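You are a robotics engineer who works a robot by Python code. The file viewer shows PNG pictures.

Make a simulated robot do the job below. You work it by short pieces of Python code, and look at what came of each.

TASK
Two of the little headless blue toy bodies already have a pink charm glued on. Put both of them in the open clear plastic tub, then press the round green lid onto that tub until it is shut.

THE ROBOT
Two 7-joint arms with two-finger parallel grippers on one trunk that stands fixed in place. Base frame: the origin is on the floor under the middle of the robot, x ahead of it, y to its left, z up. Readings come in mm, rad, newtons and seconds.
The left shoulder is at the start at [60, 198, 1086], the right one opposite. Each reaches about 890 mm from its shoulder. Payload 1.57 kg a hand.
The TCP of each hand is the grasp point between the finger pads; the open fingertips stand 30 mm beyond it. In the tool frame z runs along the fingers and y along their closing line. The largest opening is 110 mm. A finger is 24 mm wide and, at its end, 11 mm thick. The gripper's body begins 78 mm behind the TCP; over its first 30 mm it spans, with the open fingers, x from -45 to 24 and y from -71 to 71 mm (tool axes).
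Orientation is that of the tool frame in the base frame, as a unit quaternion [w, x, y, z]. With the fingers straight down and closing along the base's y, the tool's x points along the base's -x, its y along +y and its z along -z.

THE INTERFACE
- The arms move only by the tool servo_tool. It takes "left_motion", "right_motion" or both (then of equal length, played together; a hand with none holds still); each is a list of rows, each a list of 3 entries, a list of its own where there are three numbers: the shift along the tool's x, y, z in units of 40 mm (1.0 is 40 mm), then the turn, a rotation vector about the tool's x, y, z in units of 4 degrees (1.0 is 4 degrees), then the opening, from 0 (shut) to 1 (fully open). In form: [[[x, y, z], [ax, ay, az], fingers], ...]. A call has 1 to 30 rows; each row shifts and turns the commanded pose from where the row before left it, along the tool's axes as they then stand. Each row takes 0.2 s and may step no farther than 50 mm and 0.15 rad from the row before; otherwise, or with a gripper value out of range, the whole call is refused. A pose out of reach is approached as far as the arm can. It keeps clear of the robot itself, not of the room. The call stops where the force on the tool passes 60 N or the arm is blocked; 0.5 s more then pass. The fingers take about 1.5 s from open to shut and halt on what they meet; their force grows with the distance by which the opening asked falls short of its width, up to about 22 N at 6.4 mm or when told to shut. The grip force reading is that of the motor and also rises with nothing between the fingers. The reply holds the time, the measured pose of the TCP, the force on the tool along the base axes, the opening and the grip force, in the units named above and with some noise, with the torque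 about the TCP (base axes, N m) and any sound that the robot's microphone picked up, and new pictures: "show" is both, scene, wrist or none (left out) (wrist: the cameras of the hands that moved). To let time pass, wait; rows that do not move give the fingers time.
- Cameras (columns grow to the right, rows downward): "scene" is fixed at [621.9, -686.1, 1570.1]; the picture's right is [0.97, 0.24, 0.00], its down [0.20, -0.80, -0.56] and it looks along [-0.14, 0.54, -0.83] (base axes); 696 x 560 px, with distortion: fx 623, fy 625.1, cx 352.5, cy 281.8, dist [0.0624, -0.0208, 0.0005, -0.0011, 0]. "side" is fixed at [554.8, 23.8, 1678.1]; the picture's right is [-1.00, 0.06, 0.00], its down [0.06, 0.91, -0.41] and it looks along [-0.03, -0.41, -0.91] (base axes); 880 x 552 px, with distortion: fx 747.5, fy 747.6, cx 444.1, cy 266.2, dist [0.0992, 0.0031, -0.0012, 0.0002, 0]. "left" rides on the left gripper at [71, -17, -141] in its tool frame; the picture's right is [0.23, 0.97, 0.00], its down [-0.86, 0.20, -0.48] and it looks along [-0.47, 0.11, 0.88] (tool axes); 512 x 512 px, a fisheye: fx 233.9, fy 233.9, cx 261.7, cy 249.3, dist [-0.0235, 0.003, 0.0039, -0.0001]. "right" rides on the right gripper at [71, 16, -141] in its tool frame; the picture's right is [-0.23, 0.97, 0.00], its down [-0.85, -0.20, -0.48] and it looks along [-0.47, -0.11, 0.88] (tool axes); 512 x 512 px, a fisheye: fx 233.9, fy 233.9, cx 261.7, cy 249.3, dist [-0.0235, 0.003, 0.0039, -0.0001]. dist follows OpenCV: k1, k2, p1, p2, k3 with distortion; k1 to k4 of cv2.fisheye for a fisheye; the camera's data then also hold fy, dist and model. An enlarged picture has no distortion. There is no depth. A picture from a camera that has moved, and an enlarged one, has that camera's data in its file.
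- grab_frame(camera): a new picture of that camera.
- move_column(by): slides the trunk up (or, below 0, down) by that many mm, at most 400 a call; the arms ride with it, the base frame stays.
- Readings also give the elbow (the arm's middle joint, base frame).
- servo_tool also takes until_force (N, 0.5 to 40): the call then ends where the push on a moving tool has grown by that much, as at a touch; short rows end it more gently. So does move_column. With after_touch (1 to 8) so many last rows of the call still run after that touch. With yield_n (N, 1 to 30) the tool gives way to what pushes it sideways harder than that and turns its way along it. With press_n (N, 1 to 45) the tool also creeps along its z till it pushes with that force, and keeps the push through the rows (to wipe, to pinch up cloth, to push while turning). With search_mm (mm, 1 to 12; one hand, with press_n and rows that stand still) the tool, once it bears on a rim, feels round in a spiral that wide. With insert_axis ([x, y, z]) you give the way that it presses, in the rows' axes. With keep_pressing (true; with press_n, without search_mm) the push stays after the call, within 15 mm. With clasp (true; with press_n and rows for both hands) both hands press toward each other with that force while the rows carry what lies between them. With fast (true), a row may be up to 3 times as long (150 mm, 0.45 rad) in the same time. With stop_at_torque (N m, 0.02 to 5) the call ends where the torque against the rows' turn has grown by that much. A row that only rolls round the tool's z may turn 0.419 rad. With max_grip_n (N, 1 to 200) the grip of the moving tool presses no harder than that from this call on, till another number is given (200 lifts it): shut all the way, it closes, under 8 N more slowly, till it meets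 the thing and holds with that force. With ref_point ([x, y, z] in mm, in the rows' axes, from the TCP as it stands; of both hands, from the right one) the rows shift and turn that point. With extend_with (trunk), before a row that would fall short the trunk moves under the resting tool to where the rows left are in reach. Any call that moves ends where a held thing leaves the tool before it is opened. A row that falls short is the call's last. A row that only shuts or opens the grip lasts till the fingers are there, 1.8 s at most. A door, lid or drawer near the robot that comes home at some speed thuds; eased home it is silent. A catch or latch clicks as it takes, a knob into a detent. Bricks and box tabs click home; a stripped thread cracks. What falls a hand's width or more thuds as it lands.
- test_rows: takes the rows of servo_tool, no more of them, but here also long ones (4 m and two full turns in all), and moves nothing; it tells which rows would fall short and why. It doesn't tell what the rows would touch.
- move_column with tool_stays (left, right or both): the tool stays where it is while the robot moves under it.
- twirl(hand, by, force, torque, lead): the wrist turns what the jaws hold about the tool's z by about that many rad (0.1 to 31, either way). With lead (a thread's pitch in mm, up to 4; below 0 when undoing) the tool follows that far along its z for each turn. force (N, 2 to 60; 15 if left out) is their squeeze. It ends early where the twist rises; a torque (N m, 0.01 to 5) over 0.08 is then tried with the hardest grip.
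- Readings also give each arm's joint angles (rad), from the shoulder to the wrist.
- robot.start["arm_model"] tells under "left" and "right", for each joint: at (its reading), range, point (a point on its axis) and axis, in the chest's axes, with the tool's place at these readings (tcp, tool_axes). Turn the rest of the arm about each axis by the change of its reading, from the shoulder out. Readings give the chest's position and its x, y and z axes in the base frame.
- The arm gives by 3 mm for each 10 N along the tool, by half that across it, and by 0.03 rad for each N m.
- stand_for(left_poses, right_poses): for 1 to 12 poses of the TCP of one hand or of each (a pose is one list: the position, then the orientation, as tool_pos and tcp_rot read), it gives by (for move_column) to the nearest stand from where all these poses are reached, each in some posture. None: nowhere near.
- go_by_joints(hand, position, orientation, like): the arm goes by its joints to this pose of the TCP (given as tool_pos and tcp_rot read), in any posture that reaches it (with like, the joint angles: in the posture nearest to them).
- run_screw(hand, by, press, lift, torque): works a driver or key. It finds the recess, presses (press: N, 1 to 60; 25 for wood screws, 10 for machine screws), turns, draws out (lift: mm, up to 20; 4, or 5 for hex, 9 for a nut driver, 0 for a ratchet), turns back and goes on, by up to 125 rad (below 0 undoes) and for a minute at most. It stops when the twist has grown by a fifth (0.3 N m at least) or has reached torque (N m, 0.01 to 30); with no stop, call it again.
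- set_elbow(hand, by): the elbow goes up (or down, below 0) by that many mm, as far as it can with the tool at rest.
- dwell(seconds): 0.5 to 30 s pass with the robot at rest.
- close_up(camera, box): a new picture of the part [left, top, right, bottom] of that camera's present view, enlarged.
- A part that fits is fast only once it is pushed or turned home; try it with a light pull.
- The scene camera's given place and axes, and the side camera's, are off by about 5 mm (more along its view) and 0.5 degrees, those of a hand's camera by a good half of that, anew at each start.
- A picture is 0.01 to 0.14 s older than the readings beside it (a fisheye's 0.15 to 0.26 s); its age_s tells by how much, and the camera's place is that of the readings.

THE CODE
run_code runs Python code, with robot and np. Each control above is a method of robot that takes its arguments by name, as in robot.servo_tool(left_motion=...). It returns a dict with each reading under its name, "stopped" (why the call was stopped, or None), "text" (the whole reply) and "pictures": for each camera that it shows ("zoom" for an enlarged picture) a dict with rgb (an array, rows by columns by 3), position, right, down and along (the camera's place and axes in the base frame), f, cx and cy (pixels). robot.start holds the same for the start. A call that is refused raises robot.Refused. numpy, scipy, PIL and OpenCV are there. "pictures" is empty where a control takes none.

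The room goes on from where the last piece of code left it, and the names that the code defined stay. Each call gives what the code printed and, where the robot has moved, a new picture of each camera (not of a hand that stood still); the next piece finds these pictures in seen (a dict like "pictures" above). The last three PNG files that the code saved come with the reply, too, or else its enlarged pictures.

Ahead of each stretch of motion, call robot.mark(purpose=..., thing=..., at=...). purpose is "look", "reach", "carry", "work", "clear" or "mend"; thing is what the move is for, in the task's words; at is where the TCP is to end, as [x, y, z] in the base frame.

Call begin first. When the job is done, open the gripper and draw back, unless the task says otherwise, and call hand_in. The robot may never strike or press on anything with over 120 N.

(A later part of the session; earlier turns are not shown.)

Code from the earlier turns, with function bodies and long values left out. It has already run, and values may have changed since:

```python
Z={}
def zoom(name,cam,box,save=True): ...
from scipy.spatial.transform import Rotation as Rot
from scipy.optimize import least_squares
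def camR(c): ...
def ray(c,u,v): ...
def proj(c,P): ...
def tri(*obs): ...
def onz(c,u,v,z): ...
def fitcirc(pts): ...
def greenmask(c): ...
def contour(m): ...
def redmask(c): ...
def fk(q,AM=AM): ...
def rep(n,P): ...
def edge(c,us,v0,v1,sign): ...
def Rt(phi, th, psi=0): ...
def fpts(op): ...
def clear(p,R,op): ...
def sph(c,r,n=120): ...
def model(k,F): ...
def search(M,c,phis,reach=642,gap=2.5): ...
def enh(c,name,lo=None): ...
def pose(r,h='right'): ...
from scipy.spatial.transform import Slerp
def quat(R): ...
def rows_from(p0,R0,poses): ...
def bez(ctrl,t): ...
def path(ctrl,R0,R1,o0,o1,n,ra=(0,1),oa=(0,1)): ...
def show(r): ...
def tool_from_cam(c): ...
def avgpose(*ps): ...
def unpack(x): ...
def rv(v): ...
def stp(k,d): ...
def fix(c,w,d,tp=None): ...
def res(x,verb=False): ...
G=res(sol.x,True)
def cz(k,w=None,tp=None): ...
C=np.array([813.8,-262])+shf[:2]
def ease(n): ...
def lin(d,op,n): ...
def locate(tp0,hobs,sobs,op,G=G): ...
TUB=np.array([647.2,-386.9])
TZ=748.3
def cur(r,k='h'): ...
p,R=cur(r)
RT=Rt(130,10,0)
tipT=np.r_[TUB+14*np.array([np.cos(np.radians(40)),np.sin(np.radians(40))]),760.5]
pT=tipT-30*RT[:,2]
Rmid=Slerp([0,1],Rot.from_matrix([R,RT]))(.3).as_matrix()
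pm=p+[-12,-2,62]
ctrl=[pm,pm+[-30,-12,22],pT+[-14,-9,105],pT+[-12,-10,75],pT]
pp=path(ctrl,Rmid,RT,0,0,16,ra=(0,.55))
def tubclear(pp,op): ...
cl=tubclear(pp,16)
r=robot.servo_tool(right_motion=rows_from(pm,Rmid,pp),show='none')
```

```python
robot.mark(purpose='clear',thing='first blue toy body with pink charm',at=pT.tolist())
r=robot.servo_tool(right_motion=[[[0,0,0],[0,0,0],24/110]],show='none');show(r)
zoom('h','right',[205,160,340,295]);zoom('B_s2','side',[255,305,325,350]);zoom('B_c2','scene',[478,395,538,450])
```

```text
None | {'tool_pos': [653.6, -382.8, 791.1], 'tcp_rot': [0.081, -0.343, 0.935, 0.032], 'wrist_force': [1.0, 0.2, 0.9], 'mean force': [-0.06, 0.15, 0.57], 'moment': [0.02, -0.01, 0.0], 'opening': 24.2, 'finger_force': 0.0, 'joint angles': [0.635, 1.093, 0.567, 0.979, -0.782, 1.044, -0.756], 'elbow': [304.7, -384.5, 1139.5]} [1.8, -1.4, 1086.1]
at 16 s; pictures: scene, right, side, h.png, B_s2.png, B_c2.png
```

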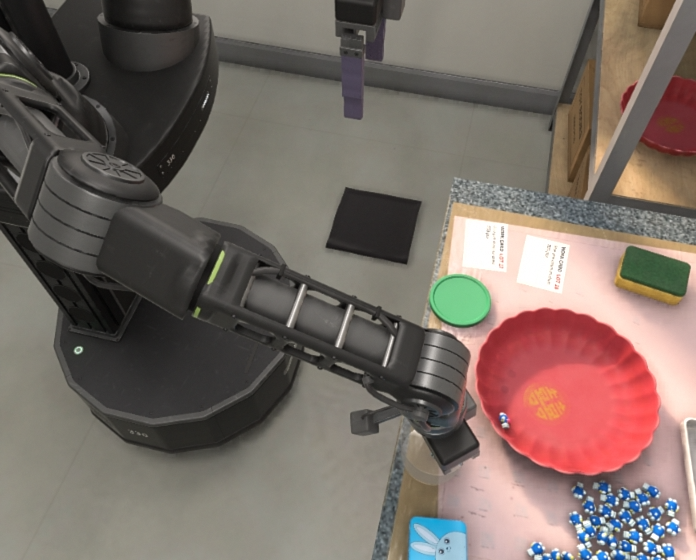

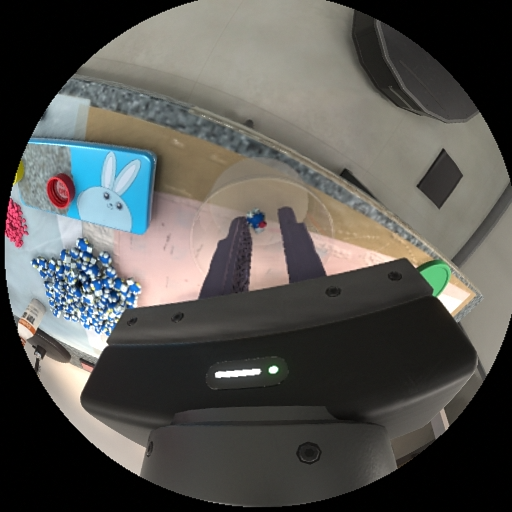

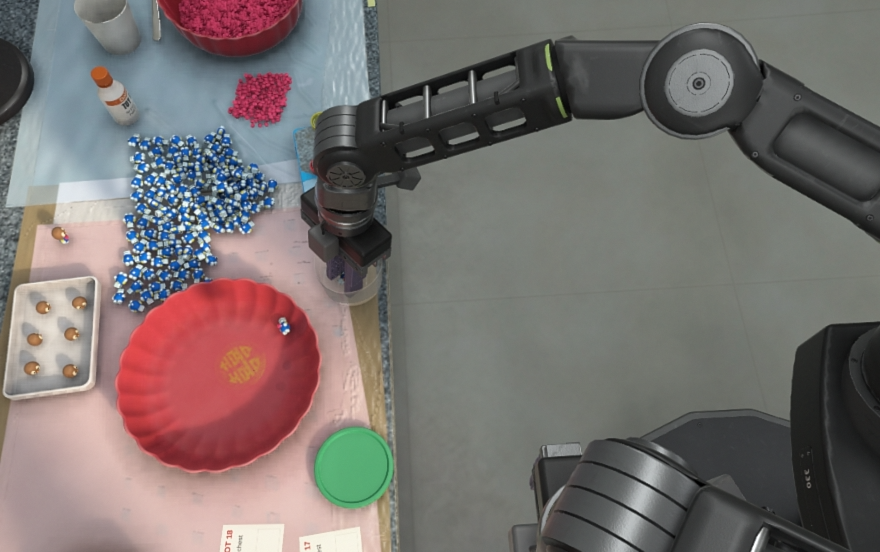

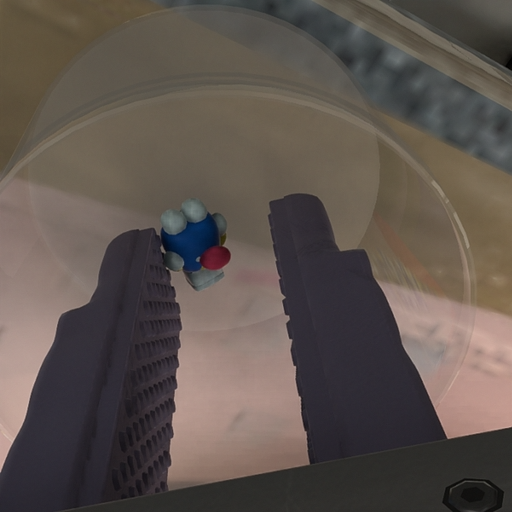

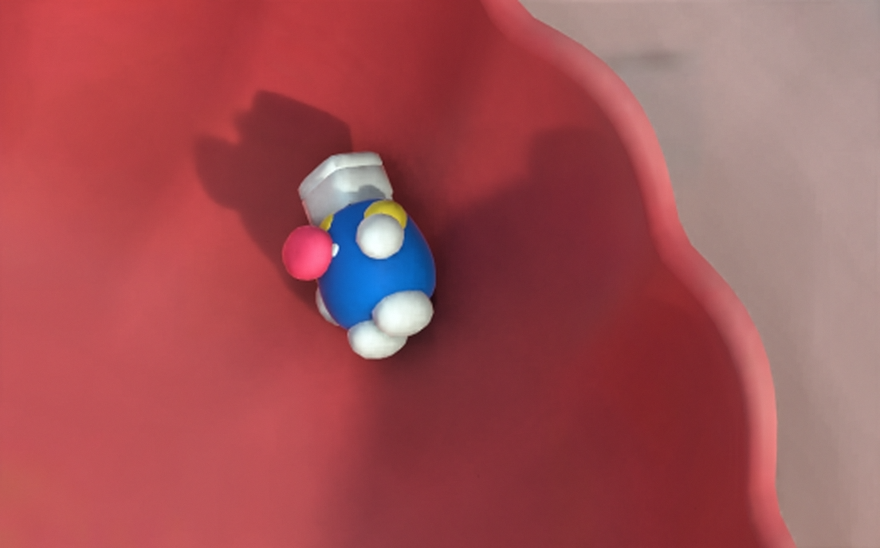

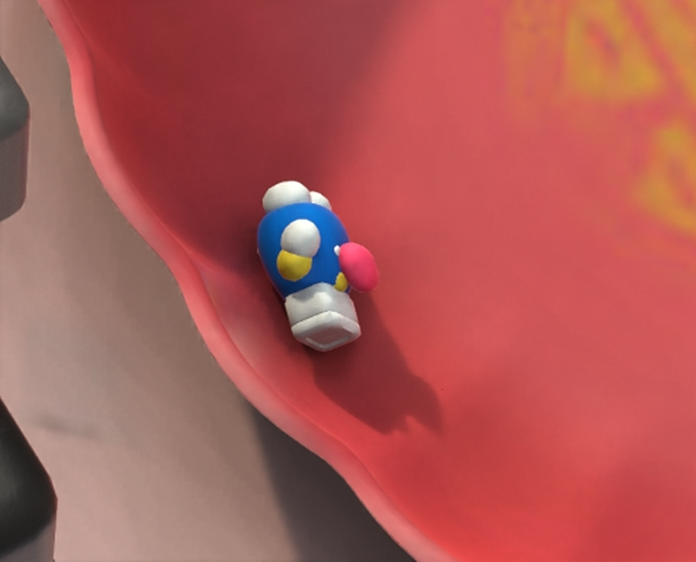

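```python
a,b=cz('B_s2','side'),cz('B_c2','scene');G2={}
for n,u,v in[('B charm',(308,253),(358,267)),('B body',(376,266),(303,251)),('B hand',(380,236),(300,239)),('B foot1',(403,313),(286,199)),('B foot2',(377,338),(310,208)),('B neck',(338,163),(328,333))]:
    G2[n],e=tri((a,*u),(b,*v));print(n,G2[n],e,G2[n]-G[n])
C=C+(G2['B charm']-G['B charm'])[:2]
MB=model('B',G2)
sh=np.array([61,-199,1086.])
search(MB,G2['B body'],range(105,140,5),reach=630)
```

```text
B charm [ 742.37 -321.1   762.82] [0.04, 0.04] [ 1.55 -1.24  0.04]
B body [ 735.43 -319.83  761.03] [0.11, 0.11] [ 1.53 -1.47  0.11]
B hand [ 733.95 -320.93  767.  ] [0.06, 0.06] [ 1.56 -1.54 -0.21]
B foot1 [ 732.19 -313.79  762.52] [0.09, 0.09] [ 1.34 -1.54  0.29]
B foot2 [ 735.8  -312.57  758.7 ] [0.08, 0.08] [ 1.33 -1.4  -0.24]
B neck [ 739.51 -331.13  762.76] [0.02, 0.02] [ 1.89 -1.28 -0.28]
B charm [ 3.77 -3.43  5.2 ]
B body [0. 0. 0.]
B hand [1.37 5.37 2.88]
B foot1 [-6.51  2.43  1.03]
B foot2 [-6.97 -2.94  1.03]
B neck [12.14  0.   -0.  ]
105 (np.float64(0.0), 8, 18, 8, np.float64(27.5), array([ 5.6, 11.2, 29.1]), array([  6.5, -11.2,  27. ]))
110 (np.float64(0.75), 8, 14, 8, np.float64(27.1), array([ 4.7, 11. , 29.3]), array([  7.4, -11. ,  25.2]))
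115 (np.float64(1.25), 10, 10, 8, np.float64(26.7), array([ 7.1, 10.8, 25.3]), array([  3.6, -10.8,  30.3]))
120 (np.float64(1.5), 12, 8, 8, np.float64(27.1), array([ 6.2, 11. , 25.6]), array([  4.7, -11. ,  29.6]))
125 (np.float64(1.5), 14, 6, 8, np.float64(27.4), array([ 6.1, 11.2, 25.5]), array([  5.7, -11.2,  29. ]))
130 (np.float64(0.75), 24, 0, 8, np.float64(27.6), array([ 5. , 11.3, 28. ]), array([  6.6, -11.3,  28.4]))
135 (np.float64(-0.75), 32, -2, 8, np.float64(27.4), array([ 4.2, 11.2, 30.7]), array([  7.5, -11.2,  29. ]))
at 16 s; pictures: none, as the robot has not moved
```

```python
RB=Rt(123,16,4.5)
y=(MB-G2['B body'])@RB[:,1];gB=G2['B body']+RB@[-7.5,(y.max()+y.min())/2,-28.3]
print(clear(gB,RB,28),np.linalg.norm(gB-243*RB[:,2]-sh))
preB=gB-RB[:,2]*15
robot.mark(purpose='reach',thing='second blue toy body with pink charm',at=gB.tolist())
pp=path([pT,pT+[-10,-8,60],pT+[-8,-6,105],preB+[-22,-10,85],preB-RB[:,2]*45,preB],RT,RB,24,28,18,ra=(.3,.8))
pp=[(a,b,24 if i<7 else 28) for i,(a,b,_) in enumerate(pp)]
cl=tubclear(pp,26);print(cl,[round(clear(a,b,28)[0]) for a,b,_ in pp],[round(a[2]) for a,_,_ in pp]);assert cl.min()>6
t=robot.test_rows(right_motion=rows_from(pT,RT,pp+[(gB,RB,28)]))['text'];print(t);assert 'every row' in t
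r=robot.servo_tool(right_motion=rows_from(pT,RT,pp),show='none');show(r)
zoom('h','right',[225,180,320,275]);zoom('s','side',[250,295,325,355])
print(preB,cur(r)[0])
```

```text
(np.float64(-0.9573565092106264), array([ 12., -25.,  30.])) 626.5181898105026
[ 7.1  8.4  9.9 11.1 11.6 17.9 28.1 28.3 30.7 35.4 36.2 38.6 42.7 45.8 47.2 47.6 47.5 47.7] [16, 23, 32, 43, 55, 68, 81, 90, 93, 91, 49, 37, 27, 25, 23, 18, 13, 10] [795, 802, 811, 822, 834, 847, 860, 869, 873, 871, 865, 856, 845, 835, 825, 816, 809, 805]
every row is in reach
None | {'tool_pos': [730.9, -320.5, 805.9], 'tcp_rot': [0.143, -0.277, 0.95, 0.003], 'wrist_force': [0.0, -0.4, 0.6], 'moment': [0.0, -0.01, 0.01], 'opening': 28.3, 'finger_force': 0.1, 'joint angles': [0.438, 1.197, 0.504, 0.789, -0.78, 0.965, -0.553], 'elbow': [338.4, -327.7, 1128.5]} [2.0, -1.2, 1086.1]
[ 730.49 -320.9   804.71] [ 730.48 -321.14  805.23]
at 20 s; pictures: scene, right, side, h.png, s.png
```

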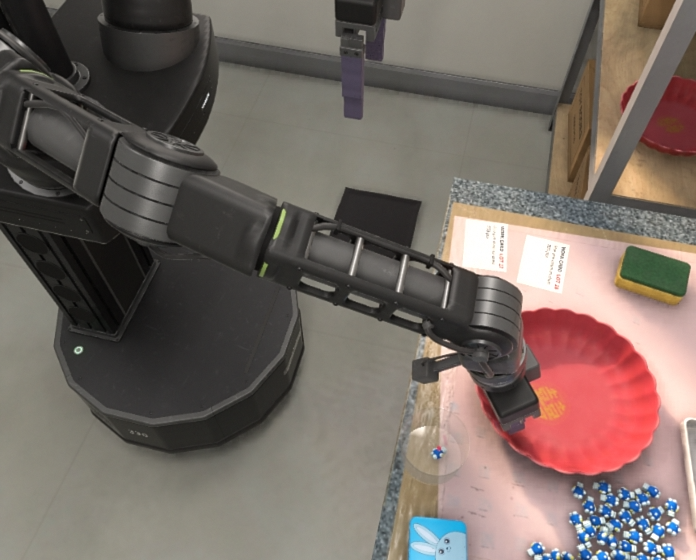

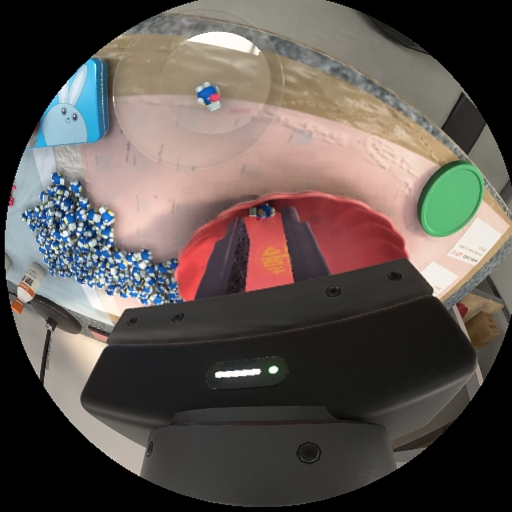

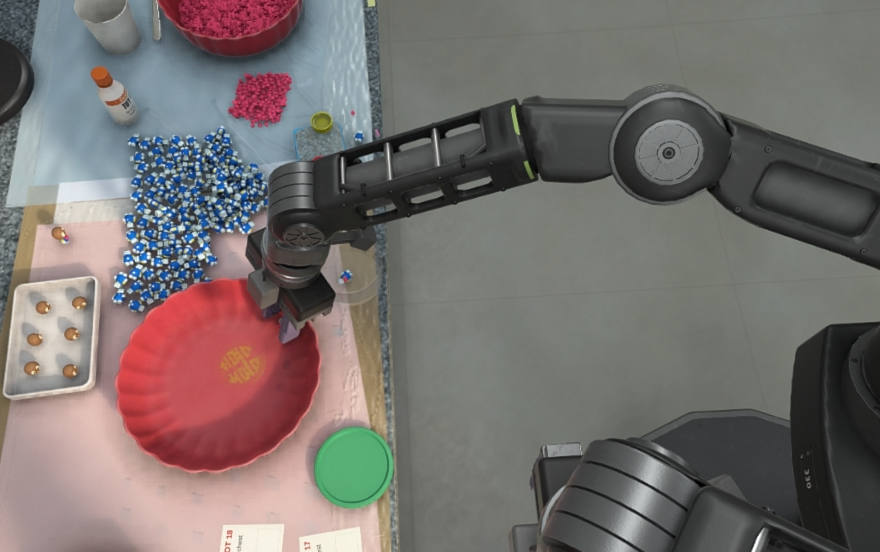

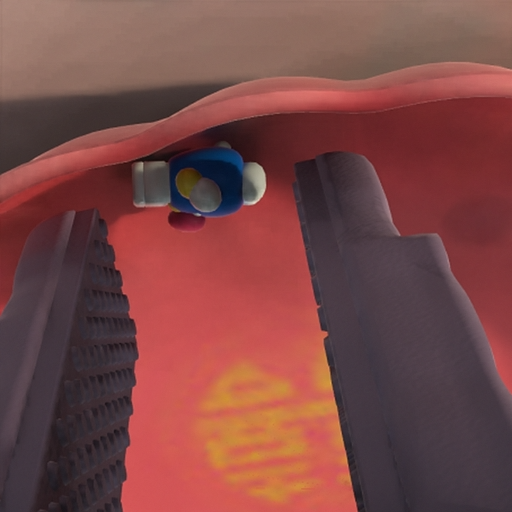

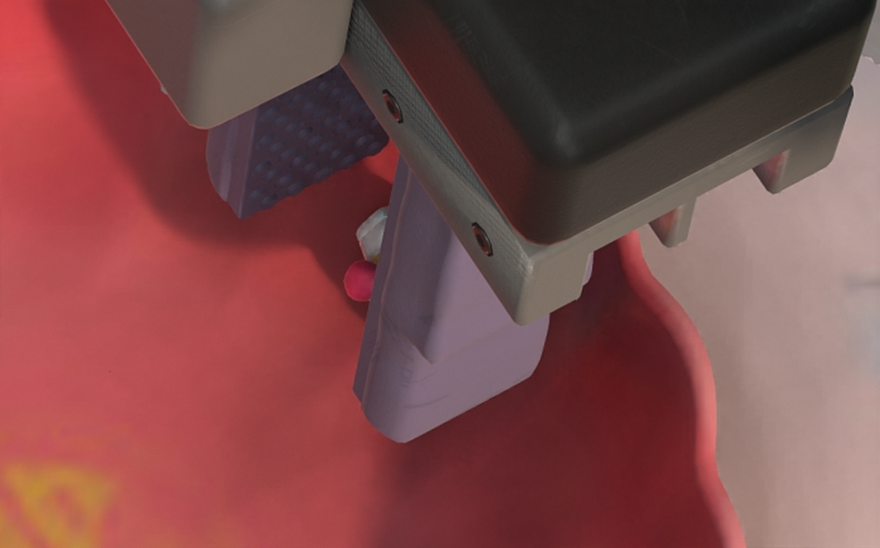

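```python
tp=locate(cur(r),[('h','B charm',187,220),('h','B hand',205,194),('h','B body',207,182),('h','B neck',134,185)],[('s','side',-1,-1,241,219),('s','side',-1,1,353,389),('s','side',1,-1,383,152)],28.3,G2)
for k in G2:print(k,tp[1].T@(G2[k]-tp[0]))
Y=(MB-tp[0])@tp[1];print(Y.min(0),Y.max(0))
for dz in(13,15,17):print(dz,clear(tp[0]+tp[1]@[0,0,dz],tp[1],28.3))
tp5=tp;zoom('lid_h5','right',[405,155,495,245],save=False);zoom('A_h5','right',[180,70,240,125],save=False)
```

```text
cost 14.421951116623557 [ 0.41  0.51 -1.13  0.07 -0.01  0.02]
B charm [ 2.28 -3.45 42.65]
B body [ 7.69  1.42 42.6 ]
B hand [ 7.83  0.83 36.39]
B foot1 [ 6.72  8.13 40.81]
B foot2 [ 4.22  7.54 45.56]
B neck [  9.87 -10.43  41.08]
[  0.17 -11.42  33.63] [14.71 11.04 49.7 ]
13 (np.float64(0.24708648458204152), array([ 12.  , -25.15,  30.  ]))
15 (np.float64(-1.3022603356770333), array([ 12.  , -25.15,  30.  ]))
17 (np.float64(-2.959799776482214), array([ 12.  , -25.15,  30.  ]))
at 20 s; pictures: 081_zoom.png, 082_zoom.png
```

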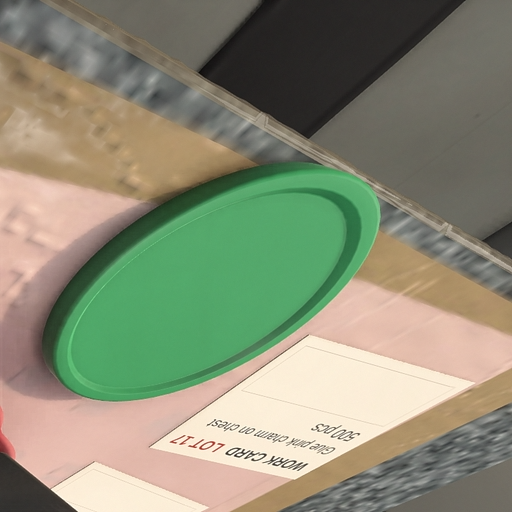

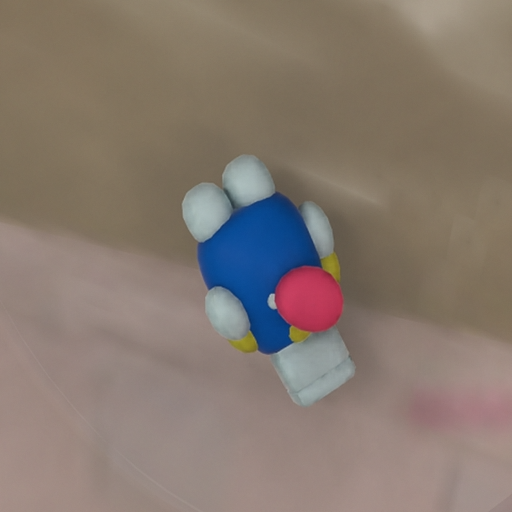

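```python
r=robot.servo_tool(right_motion=[[[0,0,d/40],[0,0,0],28/110] for d in (3,4,3,1.5,1,1,1,1,1,1)],until_force=2.0,show='none');show(r)
zoom('h','right',[225,180,320,275]);zoom('s','side',[250,295,325,355])
print(RB.T@(cur(r)[0]-preB))
```

```text
stopped in row 9 (right hand): the force on the tool changed by as much as was asked; the commanded pose now lies on the row's line, as far along as the tool got | {'tool_pos': [734.6, -321.1, 792.5], 'tcp_rot': [0.143, -0.278, 0.95, 0.003], 'wrist_force': [0.3, -0.1, 0.0], 'moment': [-0.03, 0.0, -0.02], 'opening': 28.3, 'finger_force': 0.1, 'joint angles': [0.426, 1.243, 0.499, 0.733, -0.78, 0.963, -0.571], 'elbow': [339.8, -323.2, 1114.4]} [2.0, -1.1, 1086.1]
[-0.12 -0.48 13.36]
at 23 s; pictures: scene, right, side, h.png, s.png
```

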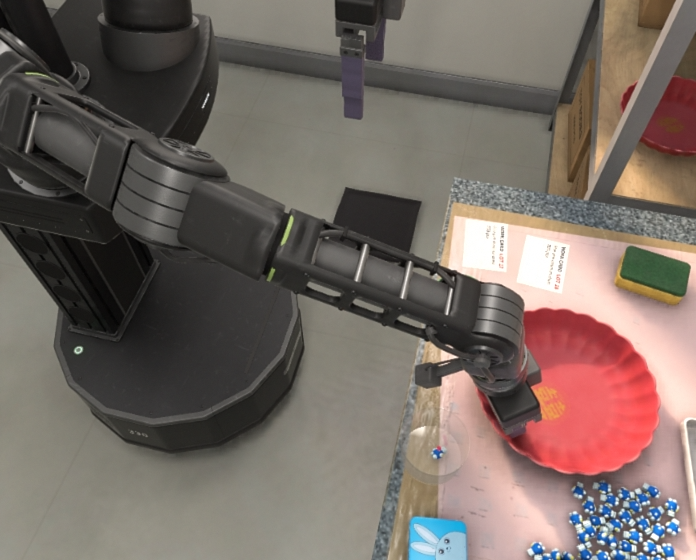

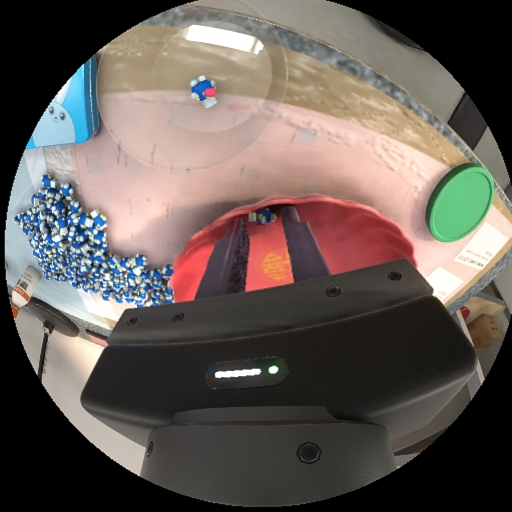

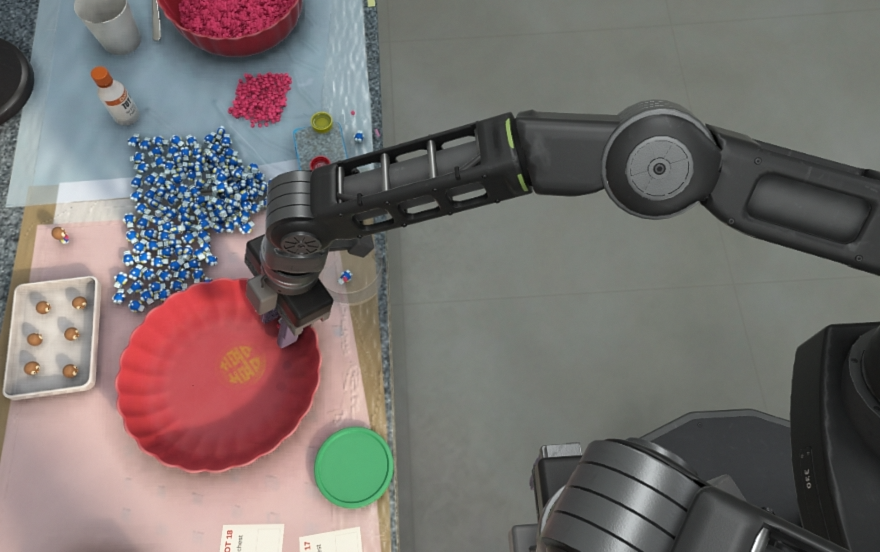

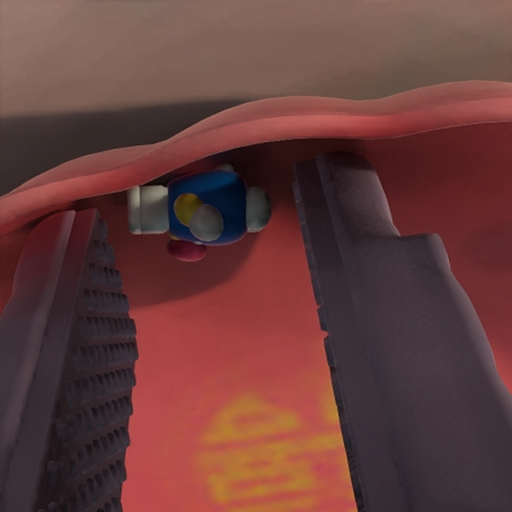

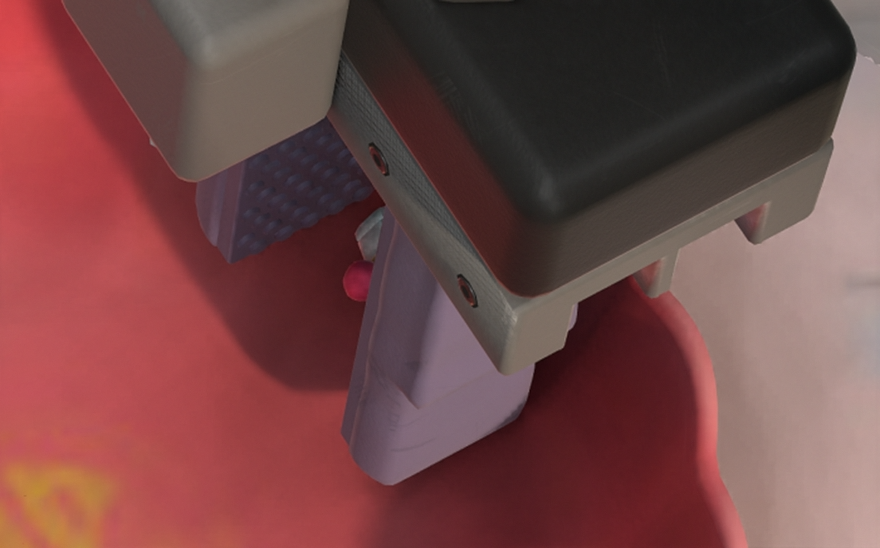

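```python
tp=locate(cur(r),[('h','B charm',187,250),('h','B hand',205,222),('h','B body',207,208),('h','B neck',129,210)],[('s','side',-1,-1,231,262),('s','side',-1,1,342,434)],28.3,G2)
for k in G2:print(k,tp[1].T@(G2[k]-tp[0]))
r=robot.servo_tool(right_motion=[[[0,0,0],[0,0,0],0]],max_grip_n=6,show='none');show(r)
zoom('h','right',[225,180,320,275]);zoom('s','side',[250,295,325,355]);zoom('c','scene',[390,410,485,510]);zoom('s3','side',[305,235,395,315],save=False)
```

```text
cost 6.929989969914198 [ 0.18  0.88 -0.3  -0.01  0.   -0.02]
B charm [ 2.65 -3.47 29.6 ]
B body [ 8.06  1.41 29.55]
B hand [ 8.2   0.81 23.33]
B foot1 [ 7.07  8.12 27.74]
B foot2 [ 4.56  7.53 32.49]
B neck [ 10.26 -10.43  28.05]
None | {'tool_pos': [734.1, -321.3, 792.7], 'tcp_rot': [0.145, -0.277, 0.95, 0.004], 'wrist_force': [0.0, -0.5, 1.2], 'mean force': [0.06, 0.12, 0.39], 'moment': [0.02, -0.02, -0.01], 'opening': 21.7, 'finger_force': 5.4, 'joint angles': [0.431, 1.239, 0.501, 0.74, -0.777, 0.96, -0.572], 'elbow': [339.3, -327.5, 1112.8]} [2.0, -1.1, 1086.2]
at 24 s; pictures: scene, right, side, h.png, s.png, c.png
```

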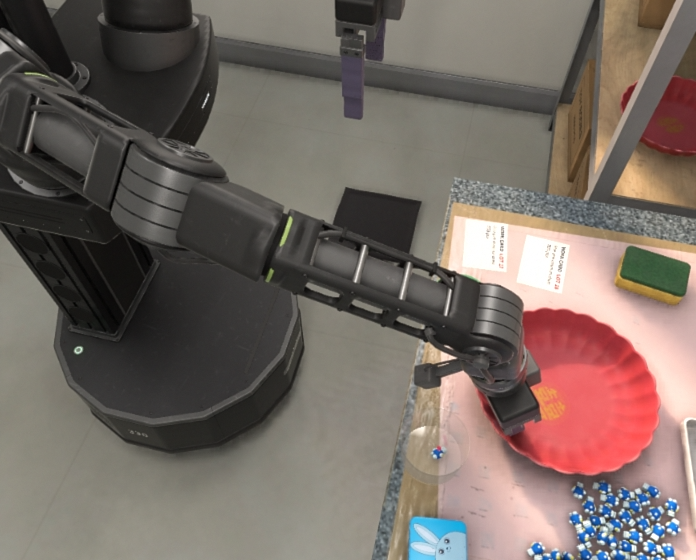

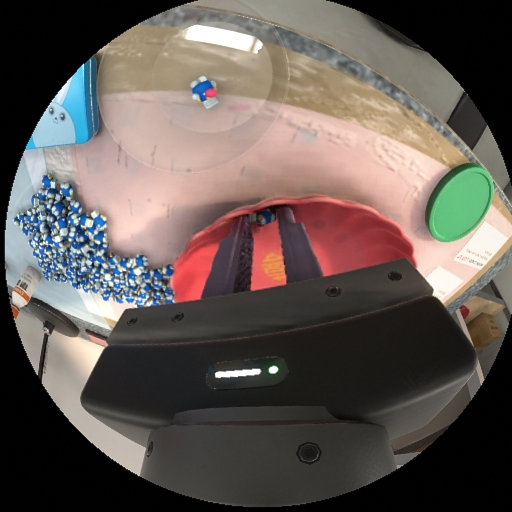

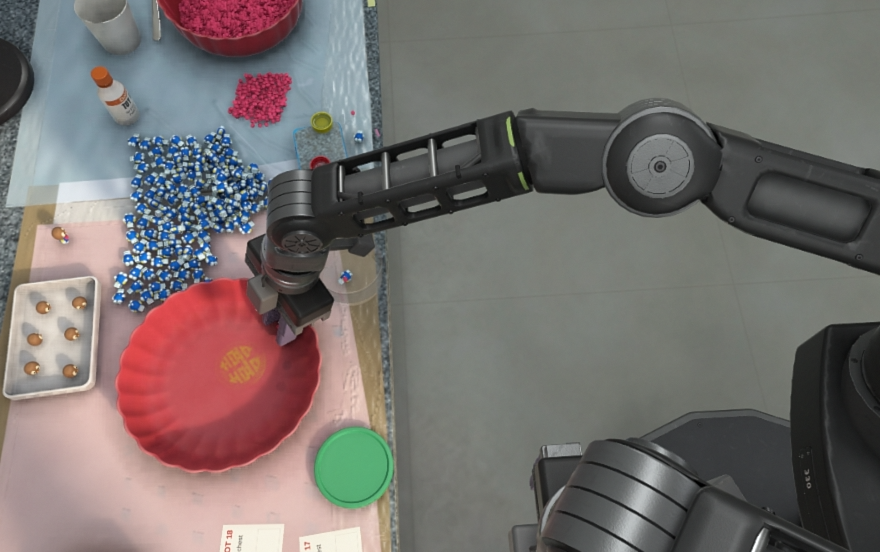

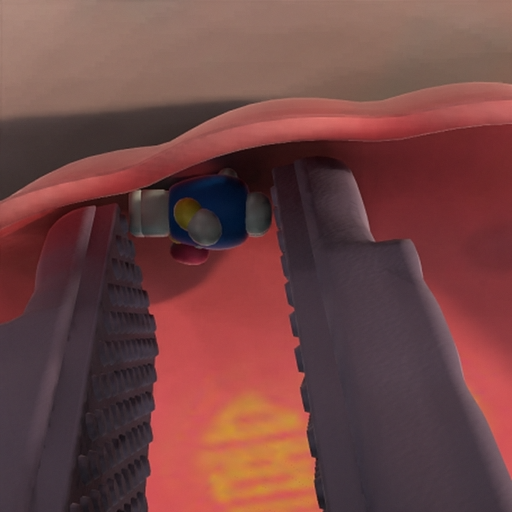

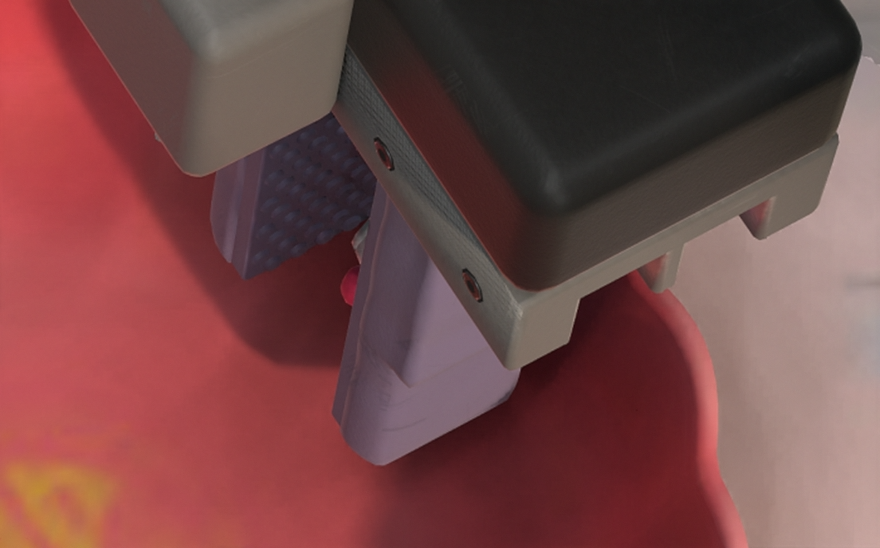

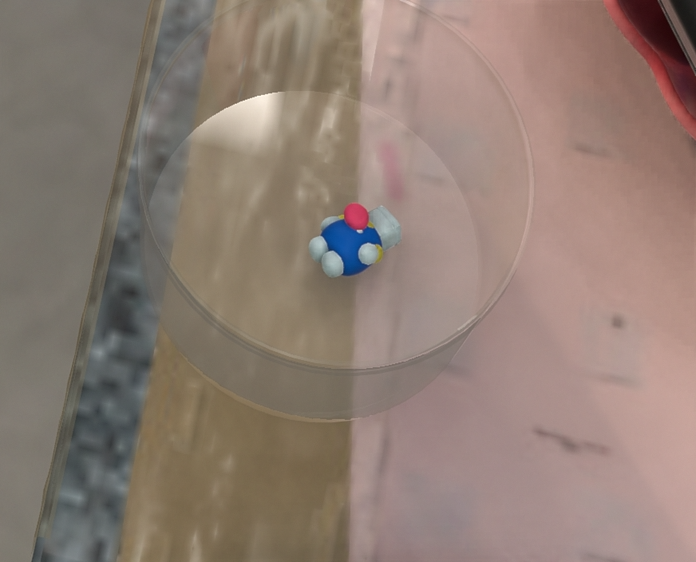

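```python
print('A in tub',tri((cz('c','scene'),351,245),(cz('A_h5','h',tp5),260,268)))
c_=fitcirc([onz(cz('c','scene'),*q,804.5) for q in[(139,170),(165,270),(245,345),(345,369),(465,326),(520,257),(534,180),(510,85),(440,12),(215,3),(160,72)]]);print(c_);TUB=c_[0]
p,R=cur(r)
RT2=Rt(112,4,0);tip=np.r_[TUB-6*np.array([np.cos(np.radians(22)),np.sin(np.radians(22))]),759.5];pT2=tip-30*RT2[:,2]
robot.mark(purpose='carry',thing='second blue toy body with pink charm',at=pT2.tolist())
pp=path([p,p+[2,2,45],p+[-8,-4,100],pT2+[3,2,115],pT2+[0,0,65],pT2],R,RT2,0,0,20,ra=(.2,.7))
cl=tubclear(pp,22);print(cl,tubclear(pp[-1:],29),[round(clear(a,b,22)[0]) for a,b,_ in pp]);assert cl.min()>6
t=robot.test_rows(right_motion=rows_from(p,R,pp))['text'];print(t);assert 'every row' in t
r=robot.servo_tool(right_motion=rows_from(p,R,pp),show='none');show(r)
zoom('h','right',[205,160,340,295]);zoom('s','side',[295,225,400,320])
```

```text
A in tub (array([ 657.36, -386.99,  759.37]), [0.09, 0.09])
(array([ 648.42, -386.61]), np.float64(44.59), np.float64(0.73))
[47.5 49.3 51.1 52.2 51.9 48.6 42.9 38.9 37.8 33.2 31.9 34.  26.5 20.  16.5 15.1 11.4 10.1  9.7  9.4] [6.5] [5, 12, 21, 30, 37, 38, 36, 48, 57, 96, 95, 89, 79, 67, 54, 42, 32, 23, 16, 11]
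every row is in reach
None | {'tool_pos': [640.4, -390.1, 791.6], 'tcp_rot': [0.033, -0.191, 0.981, 0.005], 'wrist_force': [1.5, -0.7, 2.1], 'moment': [-0.01, -0.02, -0.02], 'opening': 21.6, 'finger_force': 5.2, 'joint angles': [0.55, 1.054, 0.419, 1.002, -0.757, 1.059, -0.4], 'elbow': [310.9, -368.5, 1156.2]} [1.7, -1.3, 1086.1]
at 28 s; pictures: scene, right, side, h.png, s.png
```

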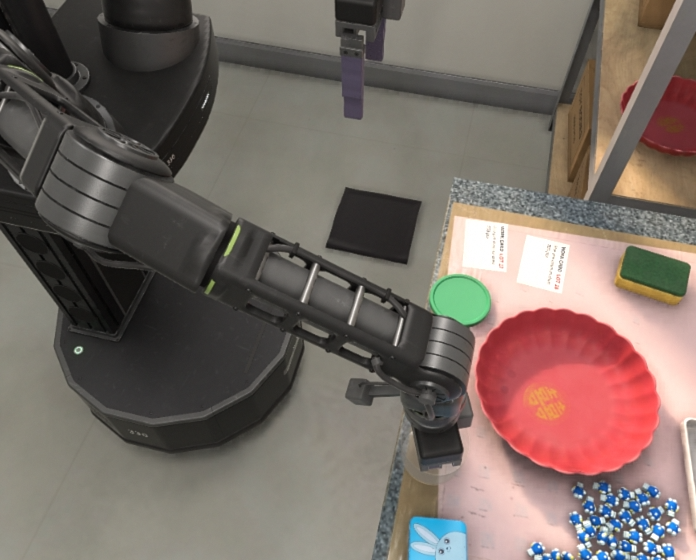

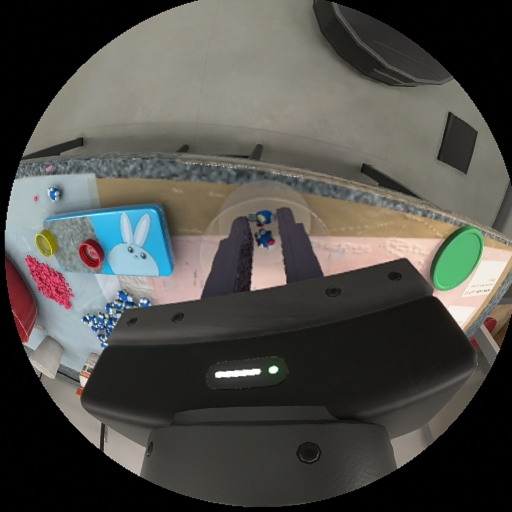

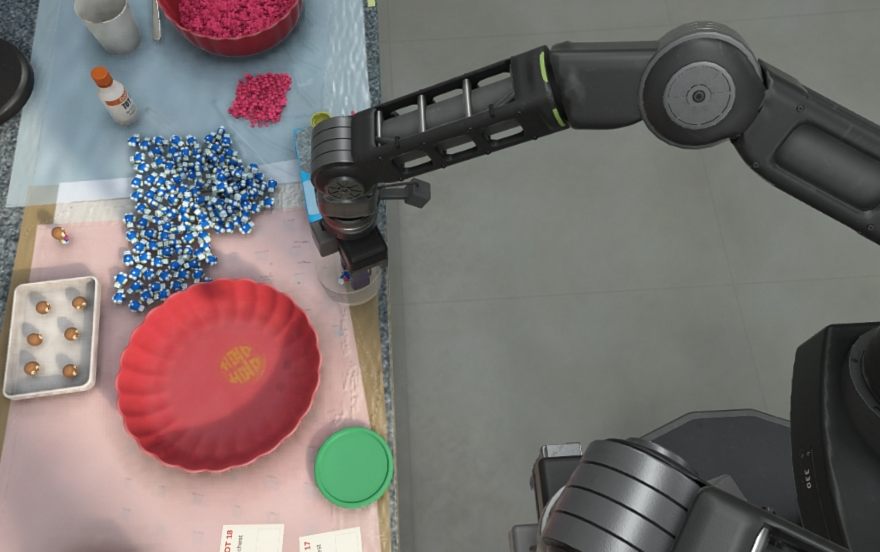

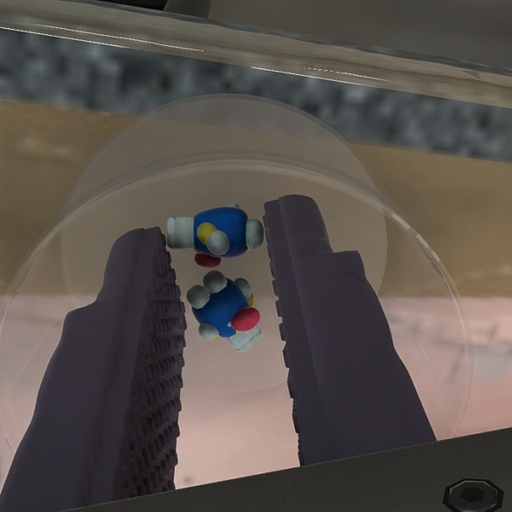

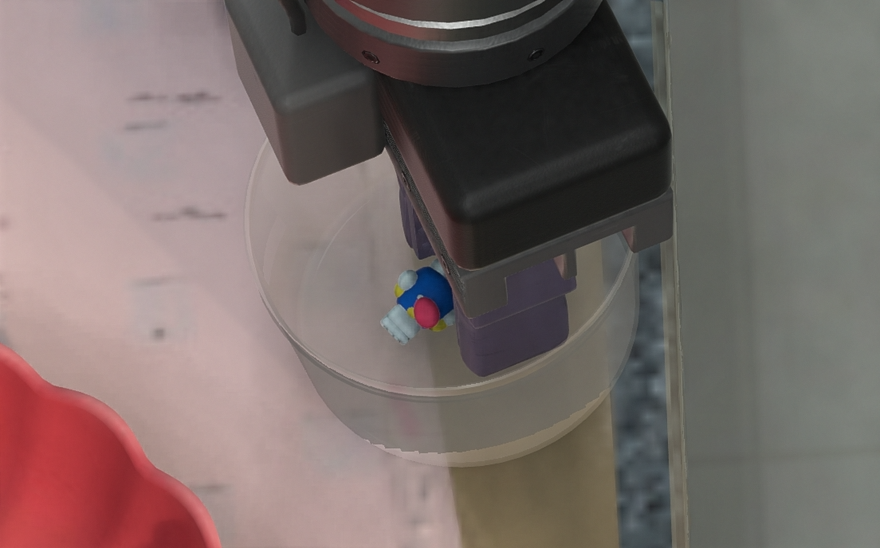

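```python
robot.mark(purpose='clear',thing='second blue toy body with pink charm',at=pT2.tolist())
r=robot.servo_tool(right_motion=[[[0,0,0],[0,0,0],28/110]],show='none');show(r)
zoom('h','right',[205,160,340,295]);zoom('L_s','side',[300,418,410,515]);zoom('L_c','scene',[415,260,505,340])
def silfit(views,x0,fixed=None):
    # cylinder: cx,cy,r,z0,z1 fitted to outlines
    def f(x):
        o=[]
        for c,ct in views:
            t=np.linspace(0,2*np.pi,360);P=np.vstack([np.c_[x[0]+x[2]*np.cos(t),x[1]+x[2]*np.sin(t),np.full(360,z)] for z in x[3:5]])
            uv=proj(c,P);a=np.linspace(0,2*np.pi,72,endpoint=False);N=np.c_[np.cos(a),np.sin(a)]
            sc=np.linalg.norm(P.mean(0)-c['position'])/c['f']
            o+=list(((uv@N.T).max(0)-(ct@N.T).max(0)-.5)*sc)
        return np.array(o)
    s=least_squares(f,x0);return s.x,np.sqrt(np.mean(s.fun**2))
V=[(cz(k,w),contour(greenmask(Z[k]))) for k,w in(('L_s','side'),('lid_scene','scene'))]
print(silfit(V,[650,-138,48,749,756]))
V2=V+[(cz('lid_h5','h',tp5),contour(greenmask(Z['lid_h5']))),(cz('lid_hand'),contour(greenmask(Z['lid_hand'])))]
print(silfit(V2,[650,-138,48,749,756]))
print(contour(greenmask(Z['L_s'])).mean(0),contour(greenmask(Z['lid_side'])).mean(0))
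```

```text
None | {'tool_pos': [640.9, -390.9, 790.1], 'tcp_rot': [0.033, -0.191, 0.981, 0.006], 'wrist_force': [-0.8, -0.7, 0.5], 'mean force': [0.06, -0.03, 1.47], 'moment': [-0.02, 0.0, -0.02], 'opening': 27.7, 'finger_force': 0.0, 'joint angles': [0.55, 1.059, 0.419, 0.997, -0.757, 1.061, -0.401], 'elbow': [308.9, -368.7, 1154.2]} [1.9, -1.4, 1086.1]
(array([ 649.74, -139.18,   47.09,  751.24,  756.89]), np.float64(0.3976870782887258))
(array([ 649.84, -139.04,   46.81,  751.49,  756.8 ]), np.float64(1.063023706665187))
[433.24 279.97] [433.23 279.95]
at 29 s; pictures: scene, right, side, h.png, L_s.png, L_c.png
```

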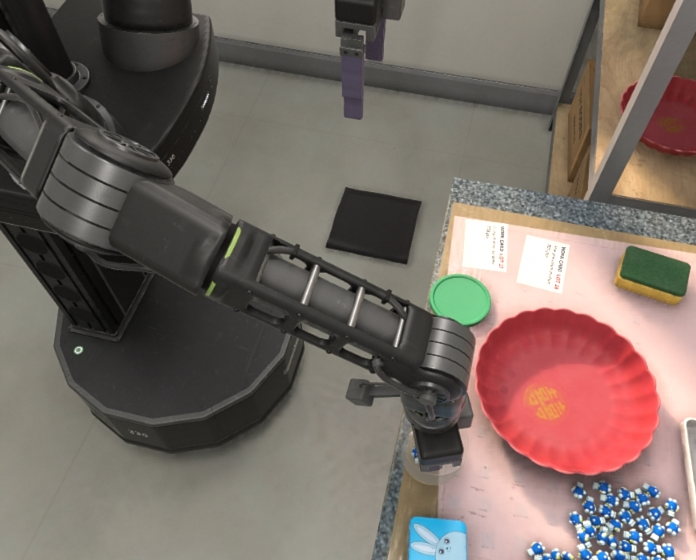

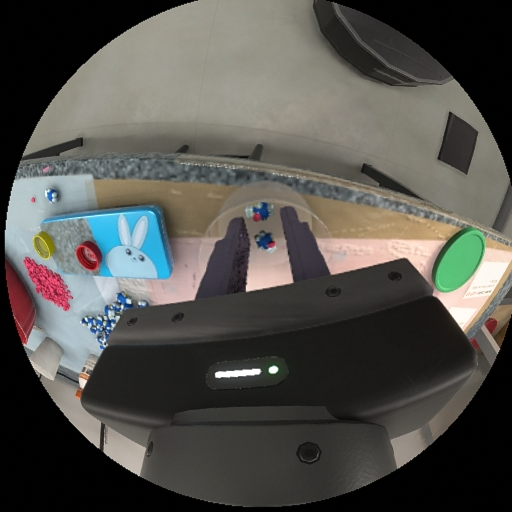

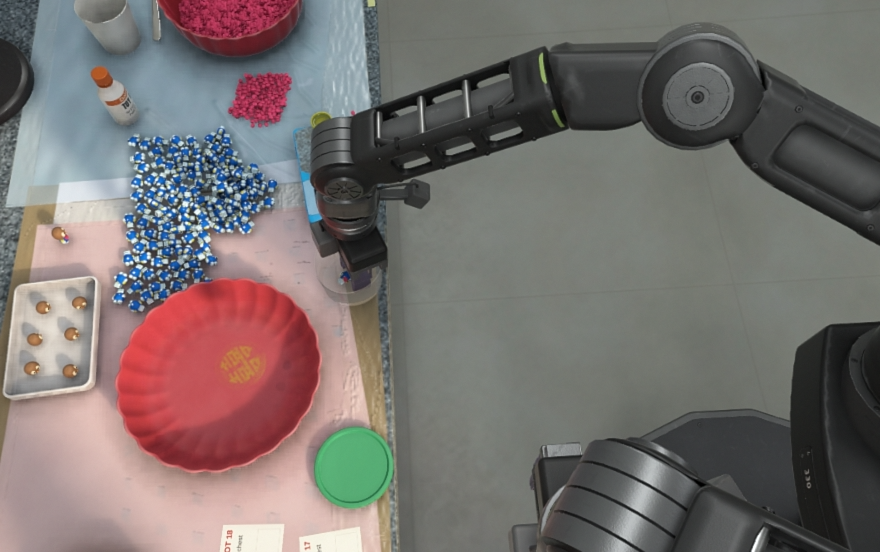

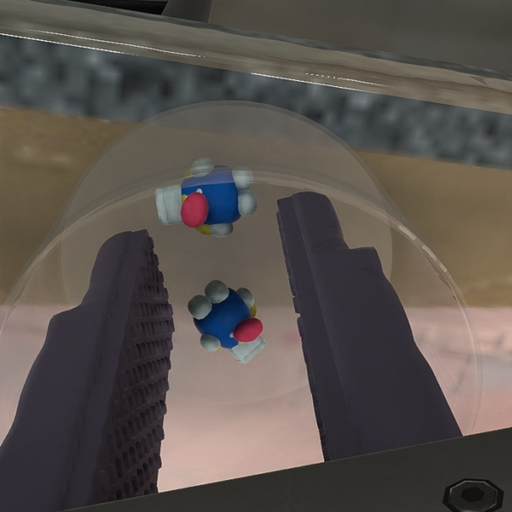

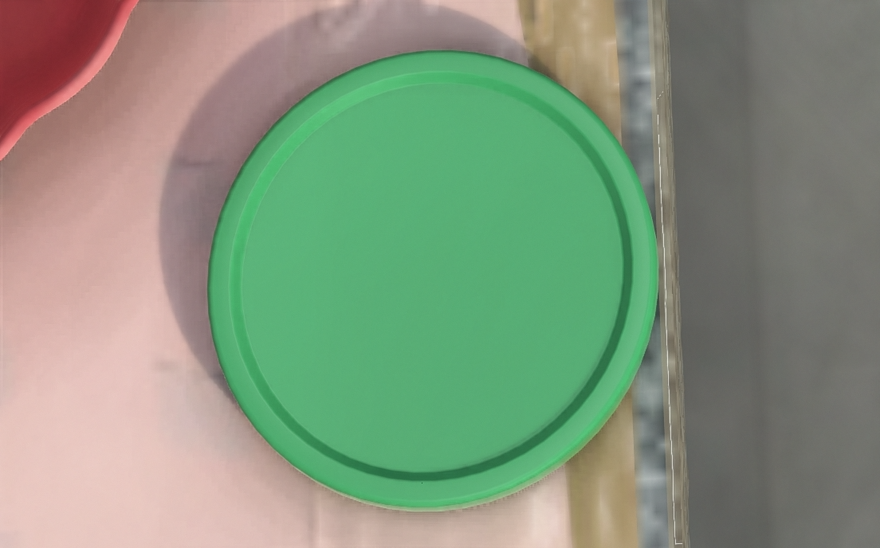

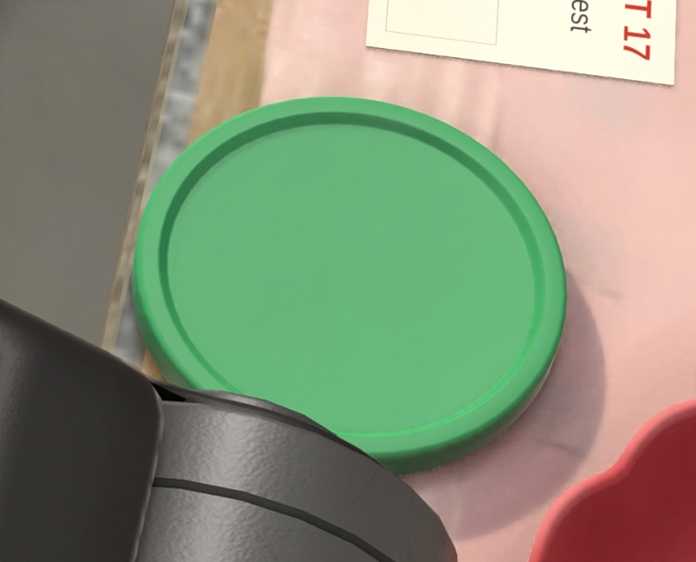

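```python
LID=np.array([649.8,-139.1]);RL=Rt(92,0,0)
gL=np.r_[LID,TZ+1.3+30];preL=gL+[0,0,16]
robot.mark(purpose='reach',thing='round green lid',at=gL.tolist())
pp=path([pT2,pT2+[2,0,70],pT2+[2,0,120],pT2+[4,30,125],preL+[0,-20,95],preL+[0,0,55],preL],RT2,RL,28,110,20,ra=(.22,.8),oa=(.27,.6))
def tubclear2(pp):return np.array([tubclear([q],q[2])[0] for q in pp])
cl=tubclear2(pp);print(cl,[(round(a[1]),round(a[2]),round(o)) for a,_,o in pp]);assert cl.min()>6
t=robot.test_rows(right_motion=rows_from(pT2,RT2,pp+[(gL,RL,110),(np.r_[TUB,860],RL,110),(np.r_[TUB,820],RL,110)]))['text'];print(t);assert 'every row' in t
r=robot.servo_tool(right_motion=rows_from(pT2,RT2,pp),show='none');show(r)
zoom('h','right',[165,130,365,310]);zoom('s','side',[290,390,420,535]);zoom('c','scene',[410,250,515,345])
print(preL,cur(r)[0],np.degrees(Rot.from_matrix(cur(r)[1]@RL.T).as_rotvec()))
```

```text
[  7.4   8.5  12.9  13.7  24.9  40.3  44.6  50.6  57.9  56.6  57.7  64.6  78.4  94.1 109.3 122.1 128.4 131.1 132.2 132.3] [(-390, 797, 28), (-390, 808, 28), (-389, 822, 28), (-388, 839, 28), (-384, 858, 28), (-372, 875, 28), (-353, 887, 36), (-329, 892, 52), (-305, 893, 68), (-280, 891, 85), (-255, 887, 102), (-231, 881, 110), (-208, 874, 110), (-187, 865, 110), (-169, 854, 110), (-155, 841, 110), (-145, 827, 110), (-141, 814, 110), (-139, 803, 110), (-139, 796, 110)]
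every row is in reach
None | {'tool_pos': [649.8, -137.9, 795.7], 'tcp_rot': [0.0, -0.019, 1.0, -0.003], 'wrist_force': [0.1, 0.4, -0.4], 'moment': [-0.02, 0.02, 0.02], 'opening': 109.8, 'finger_force': 0.1, 'joint angles': [0.093, 1.157, 0.318, 1.051, -0.744, 1.103, 0.401], 'elbow': [355.2, -245.3, 1167.9]} [1.5, 0.3, 1086.1]
[ 649.8 -139.1  795.6] [ 649.79 -137.02  794.74] [-0.43  0.01  0.19]
at 34 s; pictures: scene, right, side, h.png, s.png, c.png
```

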